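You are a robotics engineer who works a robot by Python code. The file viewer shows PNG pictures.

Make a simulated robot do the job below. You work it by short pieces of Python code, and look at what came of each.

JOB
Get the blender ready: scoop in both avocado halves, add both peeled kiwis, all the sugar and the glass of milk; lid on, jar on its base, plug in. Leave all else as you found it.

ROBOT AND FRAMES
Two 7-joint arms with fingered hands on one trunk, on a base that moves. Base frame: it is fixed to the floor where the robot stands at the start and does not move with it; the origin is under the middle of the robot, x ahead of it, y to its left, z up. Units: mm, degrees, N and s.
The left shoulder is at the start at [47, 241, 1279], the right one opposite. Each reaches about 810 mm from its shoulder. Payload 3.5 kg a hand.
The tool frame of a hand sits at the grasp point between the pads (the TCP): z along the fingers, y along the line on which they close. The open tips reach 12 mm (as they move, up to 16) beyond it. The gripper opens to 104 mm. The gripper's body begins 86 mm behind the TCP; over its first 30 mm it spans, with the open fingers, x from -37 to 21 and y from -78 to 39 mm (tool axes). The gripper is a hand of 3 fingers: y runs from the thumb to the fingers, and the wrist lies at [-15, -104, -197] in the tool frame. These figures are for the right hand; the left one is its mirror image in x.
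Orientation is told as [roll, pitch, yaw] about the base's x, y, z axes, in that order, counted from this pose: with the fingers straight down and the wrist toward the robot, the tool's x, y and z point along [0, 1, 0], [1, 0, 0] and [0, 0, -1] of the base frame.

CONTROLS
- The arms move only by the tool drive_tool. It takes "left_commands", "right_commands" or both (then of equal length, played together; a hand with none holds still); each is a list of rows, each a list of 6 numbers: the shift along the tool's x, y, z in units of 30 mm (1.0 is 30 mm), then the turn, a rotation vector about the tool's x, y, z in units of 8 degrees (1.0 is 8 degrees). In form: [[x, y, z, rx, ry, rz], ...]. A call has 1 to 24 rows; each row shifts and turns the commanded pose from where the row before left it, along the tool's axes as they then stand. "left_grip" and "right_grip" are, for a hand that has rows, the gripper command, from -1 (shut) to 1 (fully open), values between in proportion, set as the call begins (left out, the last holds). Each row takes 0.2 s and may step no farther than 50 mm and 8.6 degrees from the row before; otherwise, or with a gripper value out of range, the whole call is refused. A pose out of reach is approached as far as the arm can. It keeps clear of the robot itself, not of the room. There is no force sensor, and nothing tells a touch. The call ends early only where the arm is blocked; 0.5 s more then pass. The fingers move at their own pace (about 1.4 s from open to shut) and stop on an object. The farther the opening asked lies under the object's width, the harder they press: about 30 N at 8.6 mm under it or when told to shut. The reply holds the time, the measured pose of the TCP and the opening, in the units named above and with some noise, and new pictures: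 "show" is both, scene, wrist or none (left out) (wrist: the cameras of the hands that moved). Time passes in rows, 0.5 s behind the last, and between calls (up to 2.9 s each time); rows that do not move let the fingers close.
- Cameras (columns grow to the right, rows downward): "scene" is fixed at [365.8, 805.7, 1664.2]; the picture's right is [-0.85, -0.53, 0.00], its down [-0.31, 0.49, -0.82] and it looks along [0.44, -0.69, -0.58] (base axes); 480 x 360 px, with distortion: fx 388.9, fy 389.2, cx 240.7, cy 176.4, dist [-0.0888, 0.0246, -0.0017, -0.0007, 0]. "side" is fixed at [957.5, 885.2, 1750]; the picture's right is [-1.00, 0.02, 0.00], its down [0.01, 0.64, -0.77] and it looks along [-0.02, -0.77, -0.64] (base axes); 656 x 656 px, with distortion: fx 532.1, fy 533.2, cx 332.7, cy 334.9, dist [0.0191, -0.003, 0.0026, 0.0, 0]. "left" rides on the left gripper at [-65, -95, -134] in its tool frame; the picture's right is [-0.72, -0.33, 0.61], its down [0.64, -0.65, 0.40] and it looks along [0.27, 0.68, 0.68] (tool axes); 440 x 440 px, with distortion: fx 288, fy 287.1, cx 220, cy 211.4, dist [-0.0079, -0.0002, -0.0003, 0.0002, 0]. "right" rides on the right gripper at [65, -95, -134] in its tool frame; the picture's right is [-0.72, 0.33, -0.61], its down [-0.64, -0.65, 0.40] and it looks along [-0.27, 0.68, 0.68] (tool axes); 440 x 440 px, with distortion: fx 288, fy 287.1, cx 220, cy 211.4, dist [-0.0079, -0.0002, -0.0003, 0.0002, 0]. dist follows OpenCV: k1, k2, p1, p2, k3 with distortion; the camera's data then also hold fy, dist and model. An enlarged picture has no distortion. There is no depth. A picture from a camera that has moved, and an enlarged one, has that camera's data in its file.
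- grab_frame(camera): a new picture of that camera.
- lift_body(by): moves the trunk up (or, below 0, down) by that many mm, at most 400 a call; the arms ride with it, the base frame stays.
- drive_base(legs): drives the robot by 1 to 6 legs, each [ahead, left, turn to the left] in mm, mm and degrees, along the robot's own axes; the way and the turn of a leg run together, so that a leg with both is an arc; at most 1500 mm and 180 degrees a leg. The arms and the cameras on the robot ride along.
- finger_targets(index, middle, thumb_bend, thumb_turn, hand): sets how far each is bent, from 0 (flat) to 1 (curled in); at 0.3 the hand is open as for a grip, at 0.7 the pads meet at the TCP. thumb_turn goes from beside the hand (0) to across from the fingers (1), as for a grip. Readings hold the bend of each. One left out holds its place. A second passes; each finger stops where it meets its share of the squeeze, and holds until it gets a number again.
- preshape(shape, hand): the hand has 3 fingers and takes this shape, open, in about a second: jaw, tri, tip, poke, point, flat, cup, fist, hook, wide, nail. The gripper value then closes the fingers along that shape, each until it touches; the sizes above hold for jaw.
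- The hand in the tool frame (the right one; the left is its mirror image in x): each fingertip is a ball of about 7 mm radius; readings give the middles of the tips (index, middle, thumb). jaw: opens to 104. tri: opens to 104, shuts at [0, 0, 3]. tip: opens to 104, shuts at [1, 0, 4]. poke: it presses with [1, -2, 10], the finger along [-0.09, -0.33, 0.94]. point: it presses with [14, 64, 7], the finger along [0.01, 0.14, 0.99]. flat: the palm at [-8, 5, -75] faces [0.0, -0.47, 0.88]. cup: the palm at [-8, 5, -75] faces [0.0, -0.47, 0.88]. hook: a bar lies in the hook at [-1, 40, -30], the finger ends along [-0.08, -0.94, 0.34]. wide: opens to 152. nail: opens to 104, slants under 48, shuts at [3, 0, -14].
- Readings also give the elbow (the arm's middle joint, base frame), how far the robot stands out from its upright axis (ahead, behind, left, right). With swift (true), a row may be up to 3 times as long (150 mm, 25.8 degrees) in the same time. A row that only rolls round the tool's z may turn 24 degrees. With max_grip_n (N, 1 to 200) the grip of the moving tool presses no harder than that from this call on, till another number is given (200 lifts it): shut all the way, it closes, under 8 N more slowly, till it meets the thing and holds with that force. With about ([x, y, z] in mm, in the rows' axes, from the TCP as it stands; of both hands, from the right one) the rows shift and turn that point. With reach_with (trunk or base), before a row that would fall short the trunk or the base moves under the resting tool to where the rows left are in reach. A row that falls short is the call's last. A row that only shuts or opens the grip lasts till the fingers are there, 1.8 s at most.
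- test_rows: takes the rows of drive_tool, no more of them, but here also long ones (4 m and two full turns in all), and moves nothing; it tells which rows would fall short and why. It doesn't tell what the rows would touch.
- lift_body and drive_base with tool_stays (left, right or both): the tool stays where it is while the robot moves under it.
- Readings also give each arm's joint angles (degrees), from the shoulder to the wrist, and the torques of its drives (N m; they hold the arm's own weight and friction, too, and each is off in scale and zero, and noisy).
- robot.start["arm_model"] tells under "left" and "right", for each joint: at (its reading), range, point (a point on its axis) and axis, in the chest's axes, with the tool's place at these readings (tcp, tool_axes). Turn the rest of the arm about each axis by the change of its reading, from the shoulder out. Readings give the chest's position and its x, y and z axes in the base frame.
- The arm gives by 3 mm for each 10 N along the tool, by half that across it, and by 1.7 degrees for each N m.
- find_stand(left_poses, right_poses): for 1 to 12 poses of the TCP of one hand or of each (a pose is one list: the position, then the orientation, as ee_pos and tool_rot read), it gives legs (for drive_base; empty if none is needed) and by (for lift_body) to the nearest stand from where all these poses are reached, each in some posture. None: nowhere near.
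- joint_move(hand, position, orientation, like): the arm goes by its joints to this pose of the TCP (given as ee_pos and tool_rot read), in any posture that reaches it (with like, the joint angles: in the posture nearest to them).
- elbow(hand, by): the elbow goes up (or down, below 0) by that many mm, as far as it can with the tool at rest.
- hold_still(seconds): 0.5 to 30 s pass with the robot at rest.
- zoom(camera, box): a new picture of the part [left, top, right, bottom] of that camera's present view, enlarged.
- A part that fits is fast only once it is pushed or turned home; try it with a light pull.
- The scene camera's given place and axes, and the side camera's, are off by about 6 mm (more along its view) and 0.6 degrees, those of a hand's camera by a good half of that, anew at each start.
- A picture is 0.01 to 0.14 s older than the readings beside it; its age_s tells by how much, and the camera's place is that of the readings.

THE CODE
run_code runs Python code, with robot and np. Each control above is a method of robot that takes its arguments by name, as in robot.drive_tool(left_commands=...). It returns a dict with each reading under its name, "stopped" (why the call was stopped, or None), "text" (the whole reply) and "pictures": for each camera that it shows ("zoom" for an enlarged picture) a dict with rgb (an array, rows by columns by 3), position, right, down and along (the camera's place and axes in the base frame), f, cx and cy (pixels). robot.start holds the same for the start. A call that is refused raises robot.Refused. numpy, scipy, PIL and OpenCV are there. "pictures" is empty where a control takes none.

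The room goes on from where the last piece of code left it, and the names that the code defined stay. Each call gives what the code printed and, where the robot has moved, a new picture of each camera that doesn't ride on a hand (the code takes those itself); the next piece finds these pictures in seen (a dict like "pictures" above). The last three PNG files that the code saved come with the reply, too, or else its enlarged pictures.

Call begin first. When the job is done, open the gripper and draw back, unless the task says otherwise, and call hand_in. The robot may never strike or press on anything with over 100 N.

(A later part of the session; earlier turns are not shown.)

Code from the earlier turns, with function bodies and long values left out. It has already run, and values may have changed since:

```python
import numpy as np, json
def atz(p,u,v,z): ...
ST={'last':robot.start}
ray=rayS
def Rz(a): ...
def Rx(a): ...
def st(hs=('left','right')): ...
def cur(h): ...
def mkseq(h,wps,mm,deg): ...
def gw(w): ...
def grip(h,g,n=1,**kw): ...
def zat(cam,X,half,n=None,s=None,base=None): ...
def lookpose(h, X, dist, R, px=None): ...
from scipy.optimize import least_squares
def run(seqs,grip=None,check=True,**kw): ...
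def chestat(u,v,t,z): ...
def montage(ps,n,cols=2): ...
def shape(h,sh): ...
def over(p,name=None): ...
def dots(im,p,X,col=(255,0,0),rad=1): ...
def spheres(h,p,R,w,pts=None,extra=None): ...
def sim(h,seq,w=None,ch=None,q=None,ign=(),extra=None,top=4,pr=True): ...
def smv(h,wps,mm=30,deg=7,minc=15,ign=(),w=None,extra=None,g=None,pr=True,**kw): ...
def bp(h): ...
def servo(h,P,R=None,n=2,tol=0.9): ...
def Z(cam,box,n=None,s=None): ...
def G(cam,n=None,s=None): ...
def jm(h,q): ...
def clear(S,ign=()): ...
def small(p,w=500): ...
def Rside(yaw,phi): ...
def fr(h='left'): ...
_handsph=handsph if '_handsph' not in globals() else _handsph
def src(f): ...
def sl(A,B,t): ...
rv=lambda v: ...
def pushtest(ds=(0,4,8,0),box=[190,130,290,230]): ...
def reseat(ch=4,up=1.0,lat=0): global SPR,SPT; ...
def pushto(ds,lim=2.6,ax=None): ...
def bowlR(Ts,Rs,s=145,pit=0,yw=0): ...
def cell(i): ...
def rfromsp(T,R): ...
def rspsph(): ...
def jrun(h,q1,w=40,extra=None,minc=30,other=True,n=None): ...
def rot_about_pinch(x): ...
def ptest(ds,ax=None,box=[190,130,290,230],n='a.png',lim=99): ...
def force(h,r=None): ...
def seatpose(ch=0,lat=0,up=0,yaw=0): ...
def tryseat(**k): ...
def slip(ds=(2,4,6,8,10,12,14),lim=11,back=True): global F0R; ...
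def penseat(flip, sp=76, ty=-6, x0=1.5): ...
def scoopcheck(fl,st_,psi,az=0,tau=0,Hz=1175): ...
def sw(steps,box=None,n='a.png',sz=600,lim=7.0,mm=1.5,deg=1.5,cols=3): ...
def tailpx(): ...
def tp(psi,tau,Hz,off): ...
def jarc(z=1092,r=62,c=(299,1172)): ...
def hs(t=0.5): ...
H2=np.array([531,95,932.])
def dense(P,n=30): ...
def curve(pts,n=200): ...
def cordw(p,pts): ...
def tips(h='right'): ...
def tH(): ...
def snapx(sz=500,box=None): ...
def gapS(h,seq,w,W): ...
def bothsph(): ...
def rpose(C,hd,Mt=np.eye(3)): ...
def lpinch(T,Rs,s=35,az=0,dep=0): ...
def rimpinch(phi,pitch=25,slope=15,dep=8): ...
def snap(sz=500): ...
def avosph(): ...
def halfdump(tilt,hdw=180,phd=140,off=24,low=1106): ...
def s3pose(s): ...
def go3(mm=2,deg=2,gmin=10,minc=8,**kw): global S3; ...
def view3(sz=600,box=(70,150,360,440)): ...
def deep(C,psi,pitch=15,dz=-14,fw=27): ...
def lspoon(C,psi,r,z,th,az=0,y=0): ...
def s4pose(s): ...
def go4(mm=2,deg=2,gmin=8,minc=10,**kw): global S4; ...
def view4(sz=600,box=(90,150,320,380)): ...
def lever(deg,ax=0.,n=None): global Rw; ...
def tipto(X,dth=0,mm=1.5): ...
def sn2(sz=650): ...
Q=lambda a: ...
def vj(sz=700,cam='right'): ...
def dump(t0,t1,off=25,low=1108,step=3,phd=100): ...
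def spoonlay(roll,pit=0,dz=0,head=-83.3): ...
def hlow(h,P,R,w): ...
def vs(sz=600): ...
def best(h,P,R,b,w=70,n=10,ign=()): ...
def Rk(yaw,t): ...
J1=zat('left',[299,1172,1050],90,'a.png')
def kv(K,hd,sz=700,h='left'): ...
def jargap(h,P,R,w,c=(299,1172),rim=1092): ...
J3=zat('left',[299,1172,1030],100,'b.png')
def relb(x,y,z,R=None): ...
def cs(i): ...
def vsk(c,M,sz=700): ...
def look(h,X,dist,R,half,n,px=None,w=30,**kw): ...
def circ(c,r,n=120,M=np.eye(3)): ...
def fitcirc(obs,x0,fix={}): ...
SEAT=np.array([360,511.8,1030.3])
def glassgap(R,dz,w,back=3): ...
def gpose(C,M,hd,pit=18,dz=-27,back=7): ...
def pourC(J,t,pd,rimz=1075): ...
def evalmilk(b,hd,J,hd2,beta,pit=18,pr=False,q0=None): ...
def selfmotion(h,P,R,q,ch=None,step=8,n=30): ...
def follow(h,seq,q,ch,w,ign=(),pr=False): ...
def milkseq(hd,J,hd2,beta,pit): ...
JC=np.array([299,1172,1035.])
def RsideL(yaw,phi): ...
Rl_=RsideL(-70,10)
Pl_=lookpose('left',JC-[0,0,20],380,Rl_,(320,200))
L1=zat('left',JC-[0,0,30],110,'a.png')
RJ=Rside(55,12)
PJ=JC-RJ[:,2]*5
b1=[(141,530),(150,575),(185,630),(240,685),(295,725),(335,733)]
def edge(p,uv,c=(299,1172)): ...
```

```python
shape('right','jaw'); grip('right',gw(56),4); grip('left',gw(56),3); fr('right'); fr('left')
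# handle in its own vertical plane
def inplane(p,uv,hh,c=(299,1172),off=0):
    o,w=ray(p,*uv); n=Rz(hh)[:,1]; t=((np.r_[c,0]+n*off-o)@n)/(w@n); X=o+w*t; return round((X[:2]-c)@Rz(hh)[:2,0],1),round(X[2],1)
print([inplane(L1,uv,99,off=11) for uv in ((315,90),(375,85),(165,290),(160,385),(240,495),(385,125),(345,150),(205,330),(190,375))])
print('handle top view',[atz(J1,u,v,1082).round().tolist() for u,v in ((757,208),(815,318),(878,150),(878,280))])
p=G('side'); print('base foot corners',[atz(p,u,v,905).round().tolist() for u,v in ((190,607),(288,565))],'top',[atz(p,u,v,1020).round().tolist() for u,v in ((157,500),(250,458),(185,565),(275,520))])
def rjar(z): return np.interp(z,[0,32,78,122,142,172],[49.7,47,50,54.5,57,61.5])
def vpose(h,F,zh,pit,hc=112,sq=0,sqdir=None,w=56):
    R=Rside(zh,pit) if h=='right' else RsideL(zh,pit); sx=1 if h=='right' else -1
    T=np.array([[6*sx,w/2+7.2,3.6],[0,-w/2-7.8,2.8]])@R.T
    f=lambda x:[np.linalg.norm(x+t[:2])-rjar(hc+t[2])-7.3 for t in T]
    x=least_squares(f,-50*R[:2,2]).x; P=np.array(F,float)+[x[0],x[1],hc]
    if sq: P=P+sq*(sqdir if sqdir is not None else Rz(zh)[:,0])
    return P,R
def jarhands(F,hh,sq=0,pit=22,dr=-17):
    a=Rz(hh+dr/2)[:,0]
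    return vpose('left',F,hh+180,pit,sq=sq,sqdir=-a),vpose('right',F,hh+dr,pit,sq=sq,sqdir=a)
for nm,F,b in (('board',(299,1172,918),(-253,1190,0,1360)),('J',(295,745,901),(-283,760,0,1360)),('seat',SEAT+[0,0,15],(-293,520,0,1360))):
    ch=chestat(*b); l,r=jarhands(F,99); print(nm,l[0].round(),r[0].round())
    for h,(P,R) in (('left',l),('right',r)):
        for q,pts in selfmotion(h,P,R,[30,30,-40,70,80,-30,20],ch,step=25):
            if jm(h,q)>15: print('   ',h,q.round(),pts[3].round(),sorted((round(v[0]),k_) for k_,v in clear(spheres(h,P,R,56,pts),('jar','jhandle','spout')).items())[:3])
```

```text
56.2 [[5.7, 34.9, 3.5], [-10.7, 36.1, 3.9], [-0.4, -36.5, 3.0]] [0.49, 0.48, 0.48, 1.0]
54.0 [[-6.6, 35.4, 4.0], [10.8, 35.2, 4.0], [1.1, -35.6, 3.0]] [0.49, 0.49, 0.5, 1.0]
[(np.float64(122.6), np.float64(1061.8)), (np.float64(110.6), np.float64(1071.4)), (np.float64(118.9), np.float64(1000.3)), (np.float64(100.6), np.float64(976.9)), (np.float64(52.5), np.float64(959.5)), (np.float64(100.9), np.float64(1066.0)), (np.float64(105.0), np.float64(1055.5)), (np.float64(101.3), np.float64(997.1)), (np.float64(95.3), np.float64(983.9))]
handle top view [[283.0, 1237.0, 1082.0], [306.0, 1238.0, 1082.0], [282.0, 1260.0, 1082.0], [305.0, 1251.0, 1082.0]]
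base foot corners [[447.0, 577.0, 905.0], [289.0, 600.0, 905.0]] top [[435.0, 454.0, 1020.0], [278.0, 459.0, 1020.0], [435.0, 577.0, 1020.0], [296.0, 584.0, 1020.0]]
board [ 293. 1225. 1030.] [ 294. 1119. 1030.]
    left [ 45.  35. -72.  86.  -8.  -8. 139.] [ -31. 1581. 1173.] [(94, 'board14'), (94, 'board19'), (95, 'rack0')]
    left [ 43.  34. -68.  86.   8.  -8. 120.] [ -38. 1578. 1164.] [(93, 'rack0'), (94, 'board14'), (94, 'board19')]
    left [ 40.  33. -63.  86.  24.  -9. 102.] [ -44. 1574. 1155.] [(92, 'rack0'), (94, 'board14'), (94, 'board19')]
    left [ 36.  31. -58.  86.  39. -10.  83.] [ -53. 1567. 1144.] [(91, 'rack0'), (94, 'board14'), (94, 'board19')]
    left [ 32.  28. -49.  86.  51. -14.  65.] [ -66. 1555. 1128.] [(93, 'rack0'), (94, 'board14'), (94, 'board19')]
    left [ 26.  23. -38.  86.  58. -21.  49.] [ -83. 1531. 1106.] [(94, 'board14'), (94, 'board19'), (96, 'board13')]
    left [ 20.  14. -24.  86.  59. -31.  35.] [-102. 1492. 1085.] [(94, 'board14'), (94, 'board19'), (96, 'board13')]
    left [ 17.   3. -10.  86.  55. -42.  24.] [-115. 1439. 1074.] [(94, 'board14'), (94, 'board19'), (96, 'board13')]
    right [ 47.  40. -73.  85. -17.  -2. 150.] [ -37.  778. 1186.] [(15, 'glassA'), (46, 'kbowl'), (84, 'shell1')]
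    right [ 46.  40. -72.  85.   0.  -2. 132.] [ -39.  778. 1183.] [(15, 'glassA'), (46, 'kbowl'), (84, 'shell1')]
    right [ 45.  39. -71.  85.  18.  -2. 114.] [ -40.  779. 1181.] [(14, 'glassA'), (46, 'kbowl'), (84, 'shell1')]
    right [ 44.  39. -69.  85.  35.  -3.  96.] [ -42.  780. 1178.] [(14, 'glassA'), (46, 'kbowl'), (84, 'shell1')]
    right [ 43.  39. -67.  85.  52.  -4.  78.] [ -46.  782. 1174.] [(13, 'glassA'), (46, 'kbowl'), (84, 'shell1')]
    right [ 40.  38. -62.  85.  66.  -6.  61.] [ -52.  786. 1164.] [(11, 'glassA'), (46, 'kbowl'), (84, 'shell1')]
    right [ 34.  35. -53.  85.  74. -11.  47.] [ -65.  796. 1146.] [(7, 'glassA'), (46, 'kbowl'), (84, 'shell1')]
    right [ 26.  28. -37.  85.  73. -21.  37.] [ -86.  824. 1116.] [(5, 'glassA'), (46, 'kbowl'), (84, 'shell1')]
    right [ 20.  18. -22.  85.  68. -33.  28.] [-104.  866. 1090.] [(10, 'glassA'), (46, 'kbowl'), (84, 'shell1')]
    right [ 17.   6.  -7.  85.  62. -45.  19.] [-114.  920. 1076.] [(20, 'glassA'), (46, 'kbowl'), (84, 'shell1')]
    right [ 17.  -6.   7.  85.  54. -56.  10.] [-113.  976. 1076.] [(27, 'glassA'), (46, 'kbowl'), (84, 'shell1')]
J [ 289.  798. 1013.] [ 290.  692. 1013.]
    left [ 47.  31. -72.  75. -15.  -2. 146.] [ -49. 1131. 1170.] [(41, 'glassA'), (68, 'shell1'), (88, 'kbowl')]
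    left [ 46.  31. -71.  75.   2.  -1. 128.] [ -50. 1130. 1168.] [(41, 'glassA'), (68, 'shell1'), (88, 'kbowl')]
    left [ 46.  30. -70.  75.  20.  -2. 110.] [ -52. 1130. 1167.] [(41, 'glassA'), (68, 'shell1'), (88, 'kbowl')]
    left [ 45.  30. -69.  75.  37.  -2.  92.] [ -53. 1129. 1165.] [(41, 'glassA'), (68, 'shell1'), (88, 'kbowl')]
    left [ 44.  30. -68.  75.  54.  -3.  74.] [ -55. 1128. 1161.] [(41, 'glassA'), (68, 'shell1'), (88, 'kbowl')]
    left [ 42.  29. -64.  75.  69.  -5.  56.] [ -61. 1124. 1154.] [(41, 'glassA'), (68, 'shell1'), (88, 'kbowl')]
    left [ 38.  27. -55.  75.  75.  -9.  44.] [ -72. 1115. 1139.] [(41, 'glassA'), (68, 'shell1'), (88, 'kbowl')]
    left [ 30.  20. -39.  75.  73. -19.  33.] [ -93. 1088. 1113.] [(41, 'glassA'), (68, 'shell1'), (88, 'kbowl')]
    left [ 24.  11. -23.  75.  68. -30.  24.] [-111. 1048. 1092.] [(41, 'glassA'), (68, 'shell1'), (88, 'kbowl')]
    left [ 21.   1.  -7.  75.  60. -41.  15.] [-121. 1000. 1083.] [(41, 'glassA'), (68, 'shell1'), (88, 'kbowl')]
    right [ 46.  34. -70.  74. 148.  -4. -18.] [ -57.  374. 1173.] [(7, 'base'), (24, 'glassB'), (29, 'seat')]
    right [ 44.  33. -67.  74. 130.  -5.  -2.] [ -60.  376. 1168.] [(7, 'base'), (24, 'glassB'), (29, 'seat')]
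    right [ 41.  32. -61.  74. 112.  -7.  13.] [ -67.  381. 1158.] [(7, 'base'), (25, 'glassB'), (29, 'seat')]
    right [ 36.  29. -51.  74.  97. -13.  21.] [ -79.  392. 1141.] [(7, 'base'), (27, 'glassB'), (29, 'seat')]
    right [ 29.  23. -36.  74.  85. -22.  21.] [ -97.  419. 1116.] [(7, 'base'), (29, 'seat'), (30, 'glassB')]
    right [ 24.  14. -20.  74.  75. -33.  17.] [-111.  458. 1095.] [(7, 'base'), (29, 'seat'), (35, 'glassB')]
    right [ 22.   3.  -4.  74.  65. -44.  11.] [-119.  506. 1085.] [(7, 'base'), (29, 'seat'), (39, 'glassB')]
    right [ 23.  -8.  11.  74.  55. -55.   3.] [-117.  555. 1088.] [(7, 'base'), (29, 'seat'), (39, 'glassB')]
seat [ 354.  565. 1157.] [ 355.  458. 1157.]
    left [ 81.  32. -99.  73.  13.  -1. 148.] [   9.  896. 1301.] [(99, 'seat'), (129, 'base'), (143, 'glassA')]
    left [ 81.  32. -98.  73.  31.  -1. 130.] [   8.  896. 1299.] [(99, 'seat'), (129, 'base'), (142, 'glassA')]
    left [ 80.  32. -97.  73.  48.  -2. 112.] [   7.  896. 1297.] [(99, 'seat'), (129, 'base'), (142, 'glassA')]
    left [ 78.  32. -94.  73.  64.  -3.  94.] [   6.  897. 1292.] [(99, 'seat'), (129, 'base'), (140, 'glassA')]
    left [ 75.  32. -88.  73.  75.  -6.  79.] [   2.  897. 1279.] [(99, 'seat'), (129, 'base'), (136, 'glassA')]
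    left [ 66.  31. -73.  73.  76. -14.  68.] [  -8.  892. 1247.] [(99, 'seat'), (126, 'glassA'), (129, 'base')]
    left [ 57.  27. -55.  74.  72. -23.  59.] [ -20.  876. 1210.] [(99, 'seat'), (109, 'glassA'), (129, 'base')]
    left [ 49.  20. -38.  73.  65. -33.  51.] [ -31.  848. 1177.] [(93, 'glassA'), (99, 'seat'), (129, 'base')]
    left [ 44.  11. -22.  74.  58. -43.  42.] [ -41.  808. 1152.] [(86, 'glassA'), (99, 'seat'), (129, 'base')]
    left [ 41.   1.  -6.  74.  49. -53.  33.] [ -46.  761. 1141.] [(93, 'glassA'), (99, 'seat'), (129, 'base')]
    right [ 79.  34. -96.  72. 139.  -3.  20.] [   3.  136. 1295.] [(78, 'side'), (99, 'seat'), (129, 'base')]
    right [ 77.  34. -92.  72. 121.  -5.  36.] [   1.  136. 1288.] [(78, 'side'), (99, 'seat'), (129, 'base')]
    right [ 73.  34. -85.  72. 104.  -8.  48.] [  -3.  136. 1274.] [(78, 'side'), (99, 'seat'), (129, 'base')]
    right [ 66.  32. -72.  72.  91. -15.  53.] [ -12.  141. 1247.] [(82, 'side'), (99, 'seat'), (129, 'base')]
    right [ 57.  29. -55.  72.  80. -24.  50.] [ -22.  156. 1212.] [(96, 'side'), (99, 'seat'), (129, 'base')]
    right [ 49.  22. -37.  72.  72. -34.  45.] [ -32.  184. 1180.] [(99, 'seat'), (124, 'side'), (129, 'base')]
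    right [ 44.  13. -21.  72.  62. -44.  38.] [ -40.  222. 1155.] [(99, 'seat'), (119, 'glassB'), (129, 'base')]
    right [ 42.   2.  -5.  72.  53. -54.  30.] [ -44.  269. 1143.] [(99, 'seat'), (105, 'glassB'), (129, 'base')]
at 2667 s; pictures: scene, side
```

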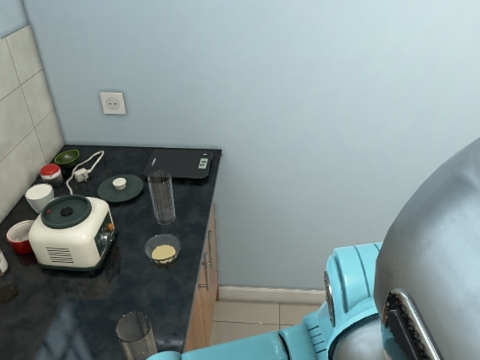

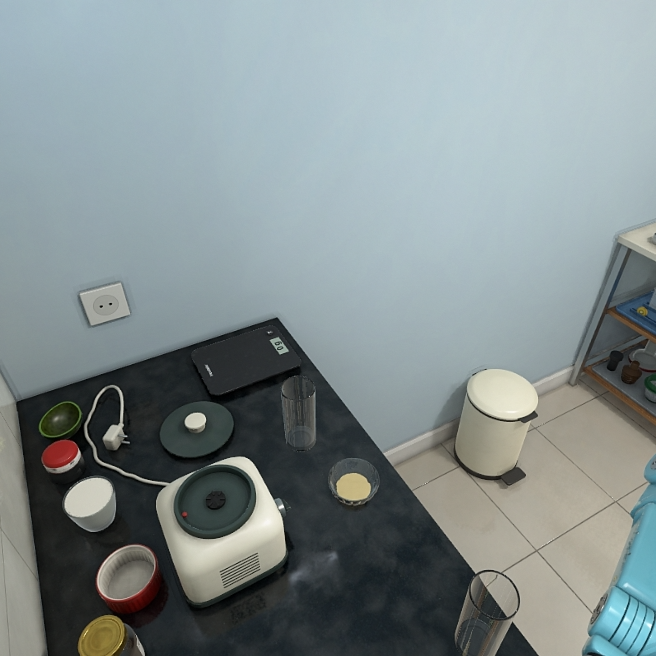

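```python
JF=np.array([299,1172,918.]); HH=99
def hpose(F,hh,rb=111,hc=110,pit=12):
    R=RsideL(hh+180,pit); return np.array(F,float)+Rz(hh)@[rb,0,hc]-R@[2,0,2],R
Pl_,Rl_=hpose(JF,HH); P,R=cur('left')
smv('left',[(P+[30,30,90],sl(R,Rl_,.5)),(Pl_+Rz(HH)@[55,0,45],Rl_)],20,5,w=56,minc=15,ign=('jhandle',)); hs(.5)
H1=zat('left',JF+Rz(HH)@[80,0,105],125,'a.png'); print(H1['position'])
P,R=cur('left'); smv('left',[(P+[90,-20,10],R)],20,5,w=56,minc=15,ign=('jhandle',)); hs(.5); H2=zat('left',JF+Rz(HH)@[80,0,105],125,'b.png'); print(H2['position'])
```

```text
left ikerr 0.1 q [ 37.2  43.8 -62.3  92.7  56.2   2.3  78.6] elb [ -71.6 1683.5 1176.2] [('rack0', (45, 10, 42)), ('rack1', (50, 11, 38)), ('rack2', (63, 11, 38)), ('counter', (78, 0, 16))]
[ 159.3 1442.2 1167.9]
left ikerr 0.0 q [ 63.3  33.  -90.7  68.3  56.8  14.7  97.3] elb [  17.3 1633.1 1231.6] [('rack0', (52, 0, 42)), ('rack1', (53, 0, 38)), ('rack2', (60, 1, 38)), ('jar', (70, 4, 32))]
  dev left [ 1.3 -0.1  3.4] 0.1
out of view 281.40485285221297 455.458174305155
Traceback (most recent call last):
  File "code596", line 7, in <module>
    P,R=cur('left'); smv('left',[(P+[90,-20,10],R)],20,5,w=56,minc=15,ign=('jhandle',)); hs(.5); H2=zat('left',JF+Rz(HH)@[80,0,105],125,'b.png'); print(H2['position'])
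                                                                                                                                                        ~~^^^^^^^^^^^^
TypeError: 'NoneType' object is not subscriptable
at 2672 s; pictures: scene, side, a.png
```

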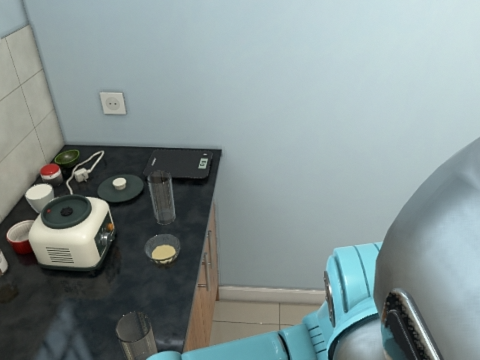

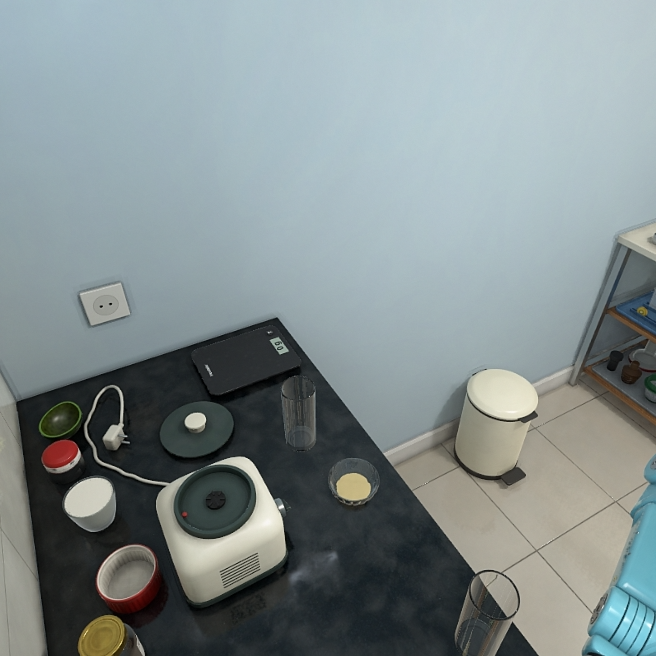

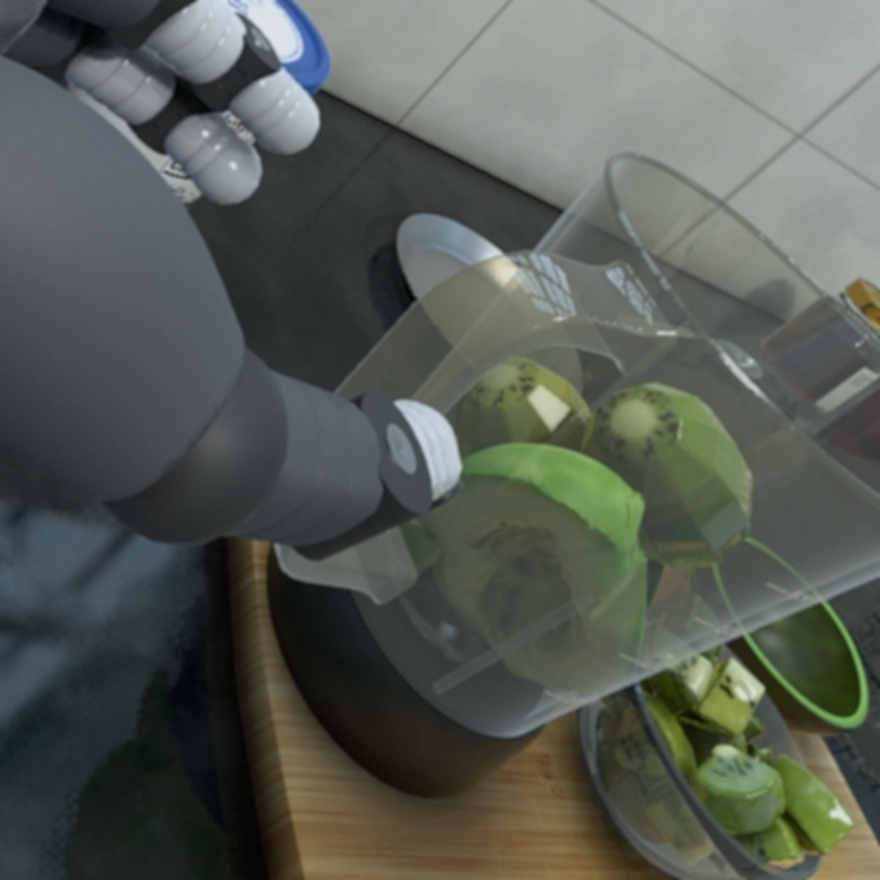

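```python
for hh in (94,96,98):
    c=(300,1173)
    f=lambda p,L,o:[tuple(float(x) for x in inplane(p,uv,hh,c,o)) for uv in L]
    print(hh,'L1 far-outer',f(L1,((315,90),(240,190),(165,290)),-11.5),'near-outer',f(L1,((335,112),(255,218),(170,335)),11.5),'near-inner',f(L1,((345,150),(275,245),(205,335)),11.5))
    print('   H1 far-outer',f(H1,((420,300),(335,390)),-11.5),'near-outer',f(H1,((490,305),(413,395)),11.5),'near-inner',f(H1,((500,350),(445,410)),11.5))
    print('   J3 near top edge',[ (Rz(-hh)@(atz(J3,u,v,1080)-[*c,0])).round().tolist() for u,v in ((625,625),(700,720),(510,748),(600,850))])
```

```text
94 L1 far-outer [(105.1, 1061.0), (103.2, 1028.0), (101.1, 991.9)] near-outer [(107.1, 1060.6), (104.9, 1027.5), (101.5, 987.8)] near-inner [(97.8, 1055.1), (95.1, 1025.0), (93.1, 993.5)]
   H1 far-outer [(102.4, 1052.6), (100.2, 1016.0)] near-outer [(115.4, 1076.3), (110.3, 1045.5)] near-inner [(100.6, 1064.9), (97.3, 1042.8)]
   J3 near top edge [[58.0, 14.0, 1080.0], [72.0, 13.0, 1080.0], [60.0, -11.0, 1080.0], [76.0, -9.0, 1080.0]]
96 L1 far-outer [(106.4, 1061.1), (104.5, 1028.4), (102.4, 992.8)] near-outer [(109.3, 1060.7), (107.2, 1028.1), (103.8, 988.8)] near-inner [(100.0, 1055.2), (97.3, 1025.5), (95.3, 994.3)]
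   H1 far-outer [(107.0, 1055.8), (104.8, 1020.2)] near-outer [(122.2, 1079.8), (117.0, 1050.1)] near-inner [(107.1, 1068.4), (103.7, 1046.9)]
   J3 near top edge [[58.0, 12.0, 1080.0], [73.0, 11.0, 1080.0], [60.0, -13.0, 1080.0], [76.0, -12.0, 1080.0]]
98 L1 far-outer [(107.9, 1061.2), (106.0, 1028.9), (103.9, 993.7)] near-outer [(111.8, 1060.8), (109.6, 1028.6), (106.2, 989.9)] near-inner [(102.4, 1055.4), (99.7, 1026.0), (97.7, 995.2)]
   H1 far-outer [(112.2, 1059.4), (110.0, 1024.8)] near-outer [(129.9, 1083.8), (124.6, 1055.2)] near-inner [(114.5, 1072.3), (111.1, 1051.6)]
   J3 near top edge [[59.0, 10.0, 1080.0], [73.0, 8.0, 1080.0], [59.0, -15.0, 1080.0], [75.0, -15.0, 1080.0]]
at 2672 s; pictures: none, as the robot has not moved
```

```python
JF=np.array([300,1173,918.]); HH=95.5
def handlepts(F,hh):
    pr_=[(50,45),(75,50),(92,60),(98,72),(103,140),(99,152),(88,158),(60,158)]; Q=dense(pr_,8)
    return np.array([np.array(F)+Rz(hh)@[r,y,z] for r,z in Q for y in (-6,0,6)])
def hgap(h,P,R,w,F,hh):
    S=_handsph(h,w); X=P+S[:,:3]@R.T; D=np.linalg.norm(X[:,None]-handlepts(F,hh)[None],axis=2).min(1)-S[:,3]-6; i=np.argsort(D)[:4]; return [(int(j),round(D[j])) for j in i]
for w in (50,60,70):
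  for pit in (15,22):
    P,R=vpose('left',JF,HH+180,pit,w=w); print(w,pit,(Rz(-HH)@(P-JF)).round(1),hgap('left',P,R,w,JF,HH))
def jarhands(F,hh,sq=0,pit=20,dr=-18,w=60):
    a=Rz(hh+dr/2)[:,0]
    return vpose('left',F,hh+180,pit,sq=sq,sqdir=-a,w=w),vpose('right',F,hh+dr,pit+3,sq=sq,sqdir=a,w=w)
l,r=jarhands(JF,HH); l0,r0=jarhands(JF,HH,-30)
sim('right',mkseq('right',[(r0[0]+[-20,-10,20],r0[1]),r0,r],15,4),w=60,ign=('jar','spout','jhandle'))
sim('left',mkseq('left',[(l0[0]+[0,45,0],l0[1]),l0,l],15,4),w=60,ign=('jar','spout','jhandle'))
```

```text
50 15 [ 55.4  -2.7 112. ] [(25, 5), (24, 5), (26, 7), (23, 8)]
50 22 [ 55.5  -3.2 112. ] [(24, 4), (25, 4), (23, 5), (26, 7)]
60 15 [ 51.9  -2.3 112. ] [(24, 5), (25, 6), (23, 7), (1, 8)]
60 22 [ 52.   -2.6 112. ] [(24, 4), (23, 4), (25, 6), (33, 8)]
70 15 [ 47.6  -1.9 112. ] [(23, 5), (24, 5), (33, 6), (25, 8)]
70 22 [ 47.7  -2.2 112. ] [(33, 3), (23, 4), (24, 5), (22, 7)]
right ikerr 0.2 q [ 39.2  45.3 -64.2  87.5  49.2  -2.4  81.7] elb [ -72.1  815.7 1184.8] [('glassA', (13, 8, 42)), ('kbowl', (42, 8, 19)), ('shell1', (77, 8, 12)), ('board12', (94, 10, 19))]
left ikerr 0.0 q [ 39.9  22.5 -61.3  76.9  46.2  -8.   74.9] elb [ -30.5 1585.  1141.8] [('rack0', (54, 5, 43)), ('rack1', (56, 5, 42)), ('rack2', (65, 2, 38)), ('rack3', (72, 0, 38))]
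at 2672 s; pictures: none, as the robot has not moved
```

```python
def jarhands(F,hh,sq=0,dr=-23,w=60):
    a=Rz(hh+dr/2-1)[:,0]
    l=vpose('left',F,hh+178,19,sq=sq,sqdir=-a,w=w); r=vpose('right',F,hh+dr,25,sq=sq,sqdir=a,w=w); return l,r
l,r=jarhands(JF,HH); l0,r0=jarhands(JF,HH,-22); print(hgap('left',*l,60,JF,HH)); IJ=('jar','spout','jhandle')
smv('right',[(r0[0]+[-10,-10,20],r0[1]),r0],15,4,w=60,g=gw(60),ign=IJ,minc=20)
lb=l[0]+Rz(HH)[:,0]*70+[0,0,12]
smv('left',[(lb+[0,0,30],l[1]),(lb,l[1])],15,4,w=60,g=gw(60),ign=IJ,minc=20); servo('left',lb,n=1); servo('right',r0[0],n=1)
def vjar(cam,F,hh,sz=700,box=None):
    p=G(cam,s=2) if box is None else Z(cam,box); im=over(p); dots(im,p,circ(np.array(F)+[0,0,174],61.5,60),(255,255,0),2); dots(im,p,circ(F,49.7,50),(0,255,255),2)
    pr_=dense([(95,75),(106,75),(108,142),(97,137),(95,75)],6)
    for y in (-11.5,11.5): dots(im,p,np.array([np.array(F)+Rz(hh)@[a,y,b] for a,b in pr_]),(255,0,0),1)
    return small(im,sz)
montage([vjar('left',JF,HH,800),vjar('right',JF,HH,800)],'a.png')
```

```text
[(24, 1), (25, 2), (23, 2), (26, 6)]
right ikerr 0.1 q [ 25.2  43.1 -44.8  93.4  42.6 -12.6  78.7] elb [-110.3  820.8 1153.9] [('glassA', (28, 7, 42)), ('kbowl', (40, 7, 19)), ('shell1', (81, 7, 12)), ('board12', (94, 7, 19))]
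left ikerr 0.0 q [ 52.7  36.9 -81.8  81.2  54.9   4.9  83.9] elb [ -15.5 1651.5 1200.4] [('rack0', (61, 6, 43)), ('rack1', (62, 6, 42)), ('rack2', (72, 6, 38)), ('rack3', (77, 0, 38))]
at [ 292.4 1294.2 1042.9] err [-0.2 -0.5  0.9]
at [ 285.  1101.5 1029.4] err [ 0.7  0.9 -0.6]
at 2677 s; pictures: scene, side, a.png
```

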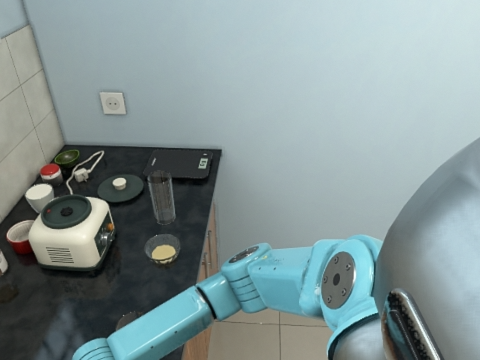

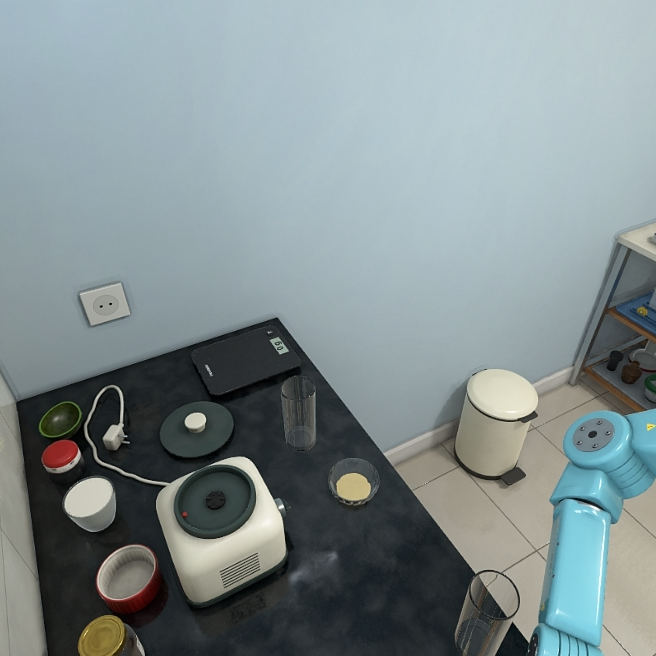

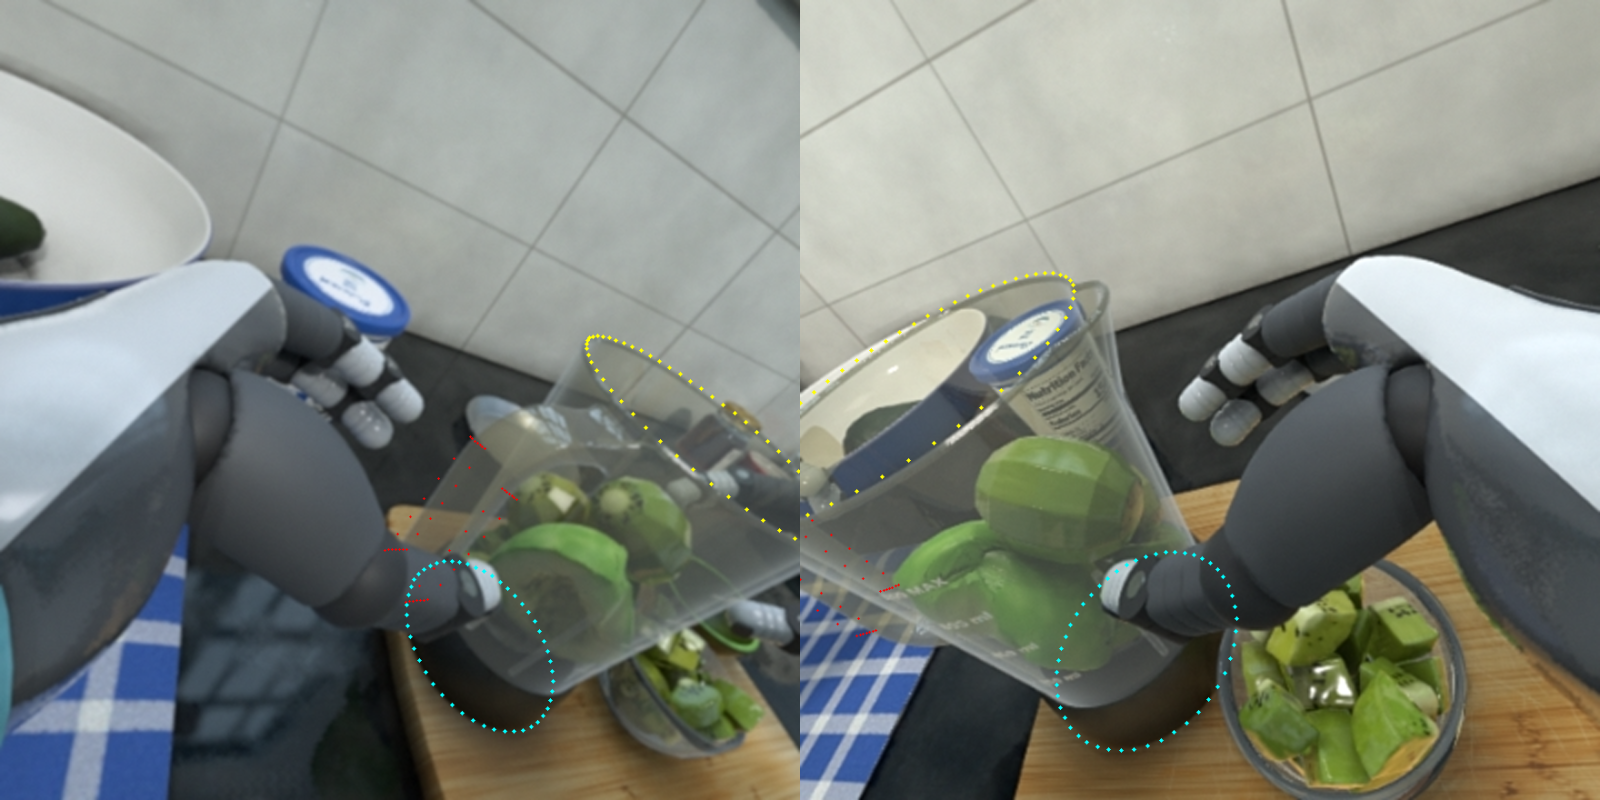

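```python
for a_ in (180,183,186): print(a_,hgap('left',*vpose('left',JF,HH+a_,19,w=60),60,JF,HH))
def jarhands(F,hh,sq=0,dr=-22,w=60):
    a=Rz(hh+dr/2+2)[:,0]
    l=vpose('left',F,hh+184,19,sq=sq,sqdir=-a,w=w); r=vpose('right',F,hh+dr,25,sq=sq,sqdir=a,w=w); return l,r
l,r=jarhands(JF,HH); lb=l[0]+Rz(HH)[:,0]*70+[0,0,6]
smv('left',[(lb,l[1]),(l[0]+Rz(HH)[:,0]*10,l[1])],7,3,w=60,ign=IJ,minc=20); servo('left',l[0]+Rz(HH)[:,0]*10,n=1)
r1=jarhands(JF,HH,-10)[1]; smv('right',[r1],5,3,w=60,ign=IJ,minc=15); servo('right',r1[0],n=1)
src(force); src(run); FL0,FR0=force('left'),force('right'); print(FL0,FR0)
montage([vjar('left',JF,HH,800),vjar('right',JF,HH,800)],'a.png')
```

```text
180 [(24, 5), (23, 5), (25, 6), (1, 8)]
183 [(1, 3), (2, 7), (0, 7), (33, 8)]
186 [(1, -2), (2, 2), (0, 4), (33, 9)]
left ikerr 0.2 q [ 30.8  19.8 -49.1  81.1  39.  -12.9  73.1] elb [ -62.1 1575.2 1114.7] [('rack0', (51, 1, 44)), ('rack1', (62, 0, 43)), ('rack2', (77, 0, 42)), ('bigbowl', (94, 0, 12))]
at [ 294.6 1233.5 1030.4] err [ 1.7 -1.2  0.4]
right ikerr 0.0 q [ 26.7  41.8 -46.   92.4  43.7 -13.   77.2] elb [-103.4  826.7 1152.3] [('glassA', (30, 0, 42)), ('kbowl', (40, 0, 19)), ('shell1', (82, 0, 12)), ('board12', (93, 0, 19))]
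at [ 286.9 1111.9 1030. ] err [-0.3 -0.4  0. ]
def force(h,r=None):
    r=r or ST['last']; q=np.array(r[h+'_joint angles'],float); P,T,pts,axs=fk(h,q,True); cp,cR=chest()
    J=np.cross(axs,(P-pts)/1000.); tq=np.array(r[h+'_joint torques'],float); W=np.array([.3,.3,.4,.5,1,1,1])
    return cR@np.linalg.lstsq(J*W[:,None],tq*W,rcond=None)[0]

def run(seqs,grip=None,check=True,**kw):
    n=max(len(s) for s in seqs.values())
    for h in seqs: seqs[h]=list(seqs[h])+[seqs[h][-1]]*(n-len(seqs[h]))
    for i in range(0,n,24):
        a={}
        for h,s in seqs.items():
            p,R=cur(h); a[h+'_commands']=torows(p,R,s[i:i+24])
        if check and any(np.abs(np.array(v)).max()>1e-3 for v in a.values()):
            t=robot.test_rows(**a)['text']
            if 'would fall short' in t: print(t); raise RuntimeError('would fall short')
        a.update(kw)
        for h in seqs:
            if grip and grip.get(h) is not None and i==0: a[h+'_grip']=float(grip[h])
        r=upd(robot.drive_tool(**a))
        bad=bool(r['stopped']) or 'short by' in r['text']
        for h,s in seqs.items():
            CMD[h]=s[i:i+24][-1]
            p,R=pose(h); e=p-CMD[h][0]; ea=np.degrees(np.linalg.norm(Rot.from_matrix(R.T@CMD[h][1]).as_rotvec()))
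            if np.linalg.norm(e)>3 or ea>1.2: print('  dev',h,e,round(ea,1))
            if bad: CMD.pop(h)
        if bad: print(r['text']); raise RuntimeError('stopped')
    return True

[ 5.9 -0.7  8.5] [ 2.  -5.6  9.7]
at 2681 s; pictures: scene, side, a.png
```

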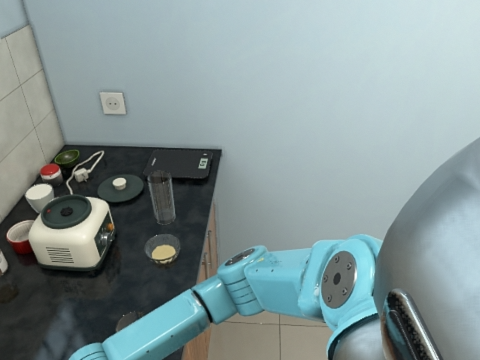

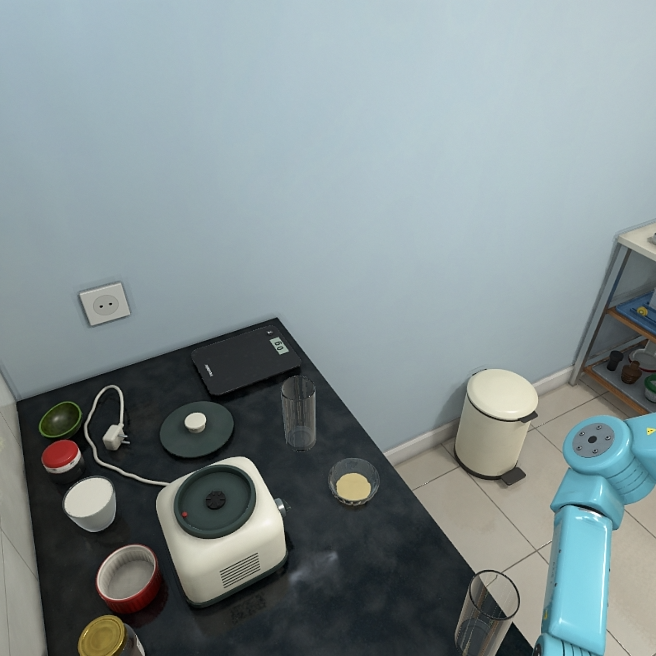

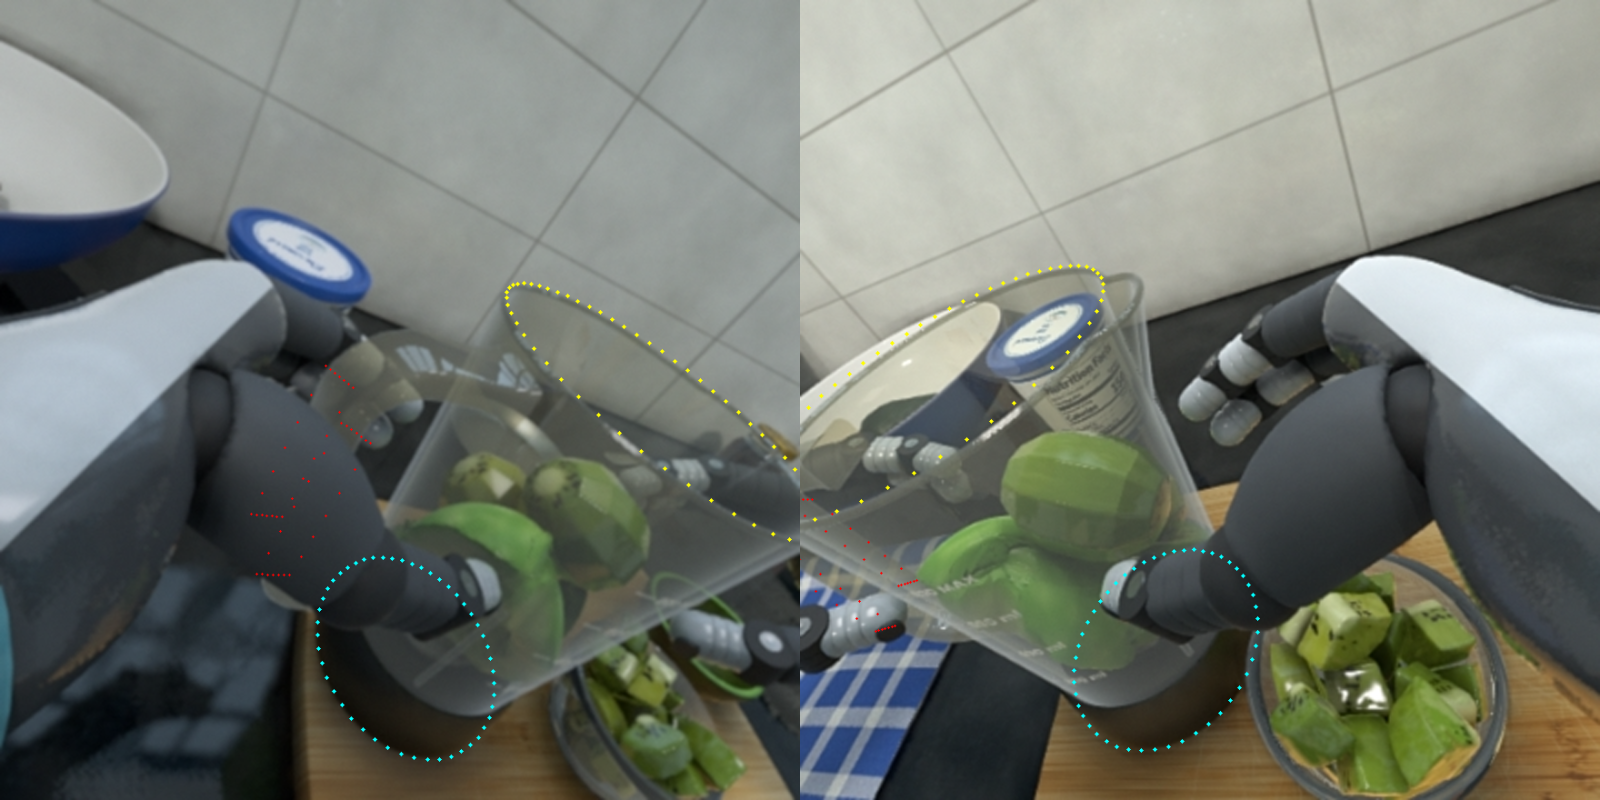

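```python
run({'left':[cur('left')],'right':[cur('right')]},{'left':gw(60),'right':gw(60)},max_grip_n=200)
l1,r1=jarhands(JF,HH,-10); OFL=cur('left')[0]-bp('left')[0]; OFR=cur('right')[0]-bp('right')[0]; print(OFL,OFR)
def favg(n=3):
    L=[]
    for i in range(n): hs(.5); L.append([force('left'),force('right')])
    return np.mean(L,0)
def both(l,r,mm=3,deg=2):
    a=mkseq('left',[l],mm,deg); b=mkseq('right',[r],mm,deg); n=max(len(a),len(b)); (P0,A0),(P1,A1)=cur('left'),cur('right')
    s=lambda P,A,T:[(P+(T[0]-P)*t,sl(A,T[1],t)) for t in np.linspace(0,1,n+1)[1:]]
    run({'left':s(P0,A0,l),'right':s(P1,A1,r)})
def jto(F,hh,sq,mm=3):
    l,r=jarhands(F,hh,sq); both((l[0]+OFL,l[1]),(r[0]+OFR,r[1]),mm)
jto(JF,HH,-5,2); F0=favg(2)
for sq in (0,4,8):
    jto(JF,HH,sq,1.5); f=favg(2)-F0; print(sq,f.round(1).tolist(),ST['last']['left_fingertips'],ST['last']['right_fingertips'])
montage([vjar('left',JF,HH,800),vjar('right',JF,HH,800)],'a.png')
```

```text
[-1.7  0.5 -1.9] [-0.3  0.2  0.5]
0 [[1.1, -3.1, -0.5], [0.5, 2.8, 0.6]] [[-5.8, 38.5, 4.8], [11.5, 37.8, 3.5], [0.1, -38.1, 2.9]] [[5.4, 37.4, 4.4], [-10.7, 37.6, 3.6], [-0.2, -38.1, 2.4]]
  dev left [2.6 2.7 0.7] 0.5
4 [[0.1, -8.0, 0.3], [-0.1, 6.7, 0.2]] [[-6.0, 37.7, 3.7], [11.5, 37.8, 3.5], [-0.1, -38.8, 3.1]] [[6.0, 37.9, 3.6], [-10.7, 37.6, 3.6], [-0.2, -38.1, 2.4]]
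  dev left [1.9 5.9 1.8] 0.8
  dev right [ 0.6 -5.5 -0.8] 0.5
8 [[1.6, -12.8, -0.9], [1.4, 10.7, -0.6]] [[-4.9, 40.5, 4.1], [11.0, 37.0, 3.8], [0.8, -38.0, 2.1]] [[5.6, 40.4, 3.3], [-10.7, 35.6, 4.6], [-1.1, -37.7, 2.5]]
at 2690 s; pictures: scene, side, a.png
```

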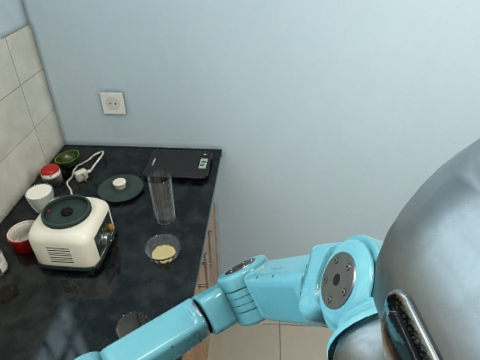

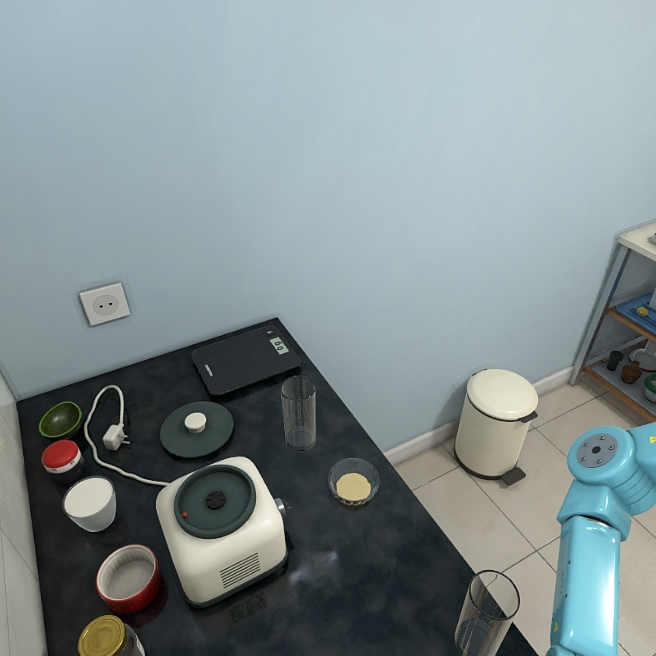

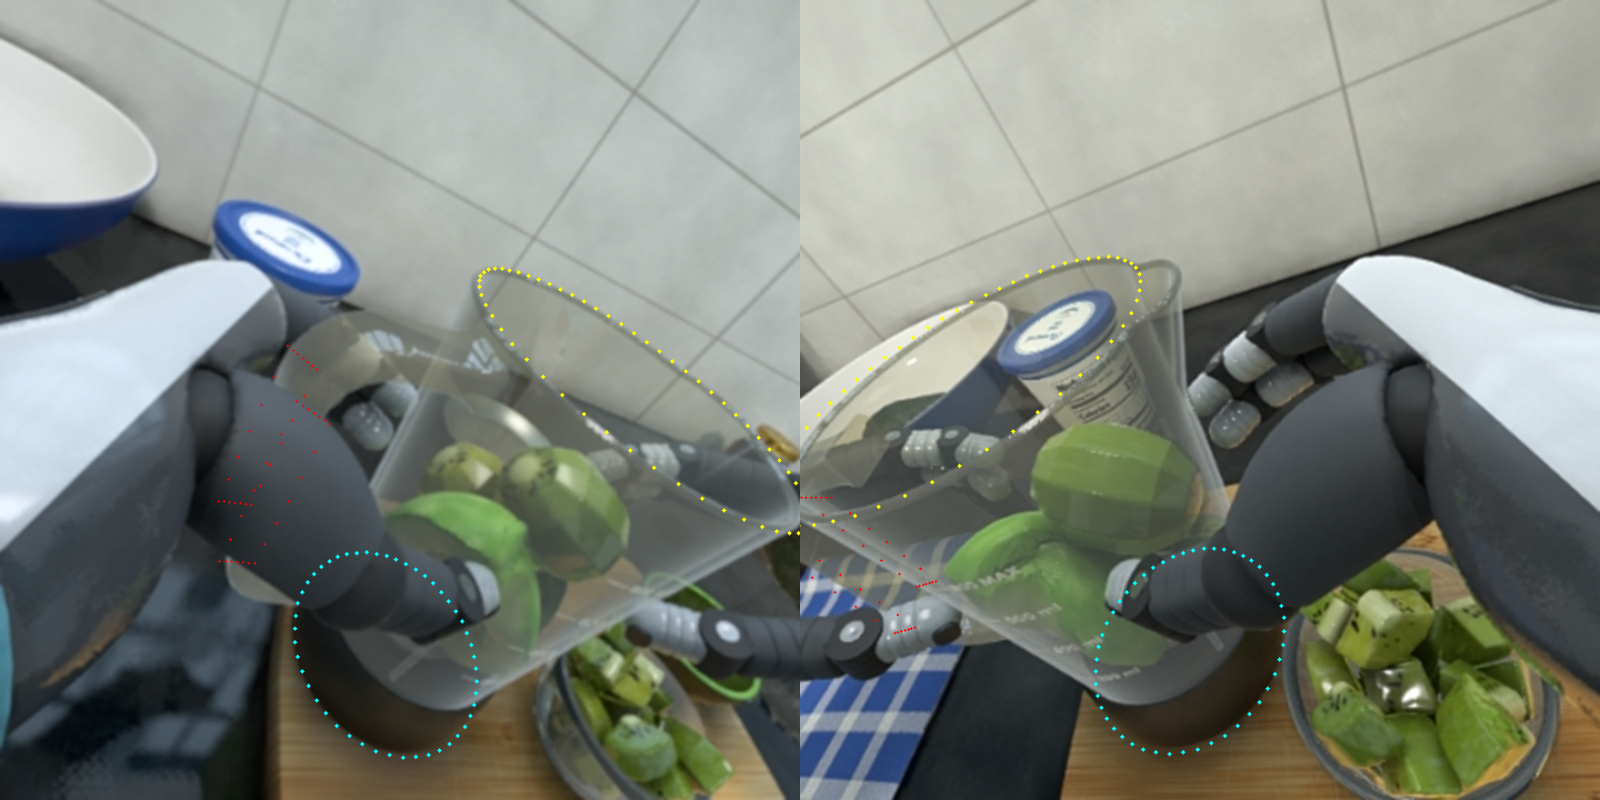

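```python
def quiet(f,*a,**k):
    import io,contextlib
    with contextlib.redirect_stdout(io.StringIO()): return f(*a,**k)
quiet(jto,JF+[0,0,8],HH,8,1.5); f=favg(2)-F0; print(f.round(1).tolist(),ST['last']['left_fingertips'],ST['last']['right_fingertips'],bp('left')[0],bp('right')[0]); i0=vjar('left',JF+[0,0,6],HH,600); i1=vjar('right',JF+[0,0,6],HH,600)
hs(4); f=favg(2)-F0; print(f.round(1).tolist(),ST['last']['left_fingertips'],ST['last']['right_fingertips'])
montage([i0,i1,vjar('left',JF+[0,0,6],HH,600),vjar('right',JF+[0,0,6],HH,600)],'a.png')
```

```text
[[0.3, -11.1, 3.4], [-1.1, 8.2, 4.6]] [[-4.3, 40.6, 3.5], [10.9, 36.2, 3.9], [2.0, -38.4, 3.6]] [[4.6, 42.0, 3.7], [-10.5, 36.7, 4.8], [-2.2, -38.0, 2.9]] [ 294.  1221.9 1033.7] [ 288.1 1125.4 1035.1]
[[-1.0, -10.5, 3.7], [-0.7, 8.8, 3.7]] [[-4.3, 40.6, 3.5], [11.4, 34.0, 3.7], [1.0, -38.2, 2.5]] [[3.7, 41.0, 4.6], [-11.1, 36.9, 3.7], [-1.0, -37.6, 2.8]]
at 2698 s; pictures: scene, side, a.png
```

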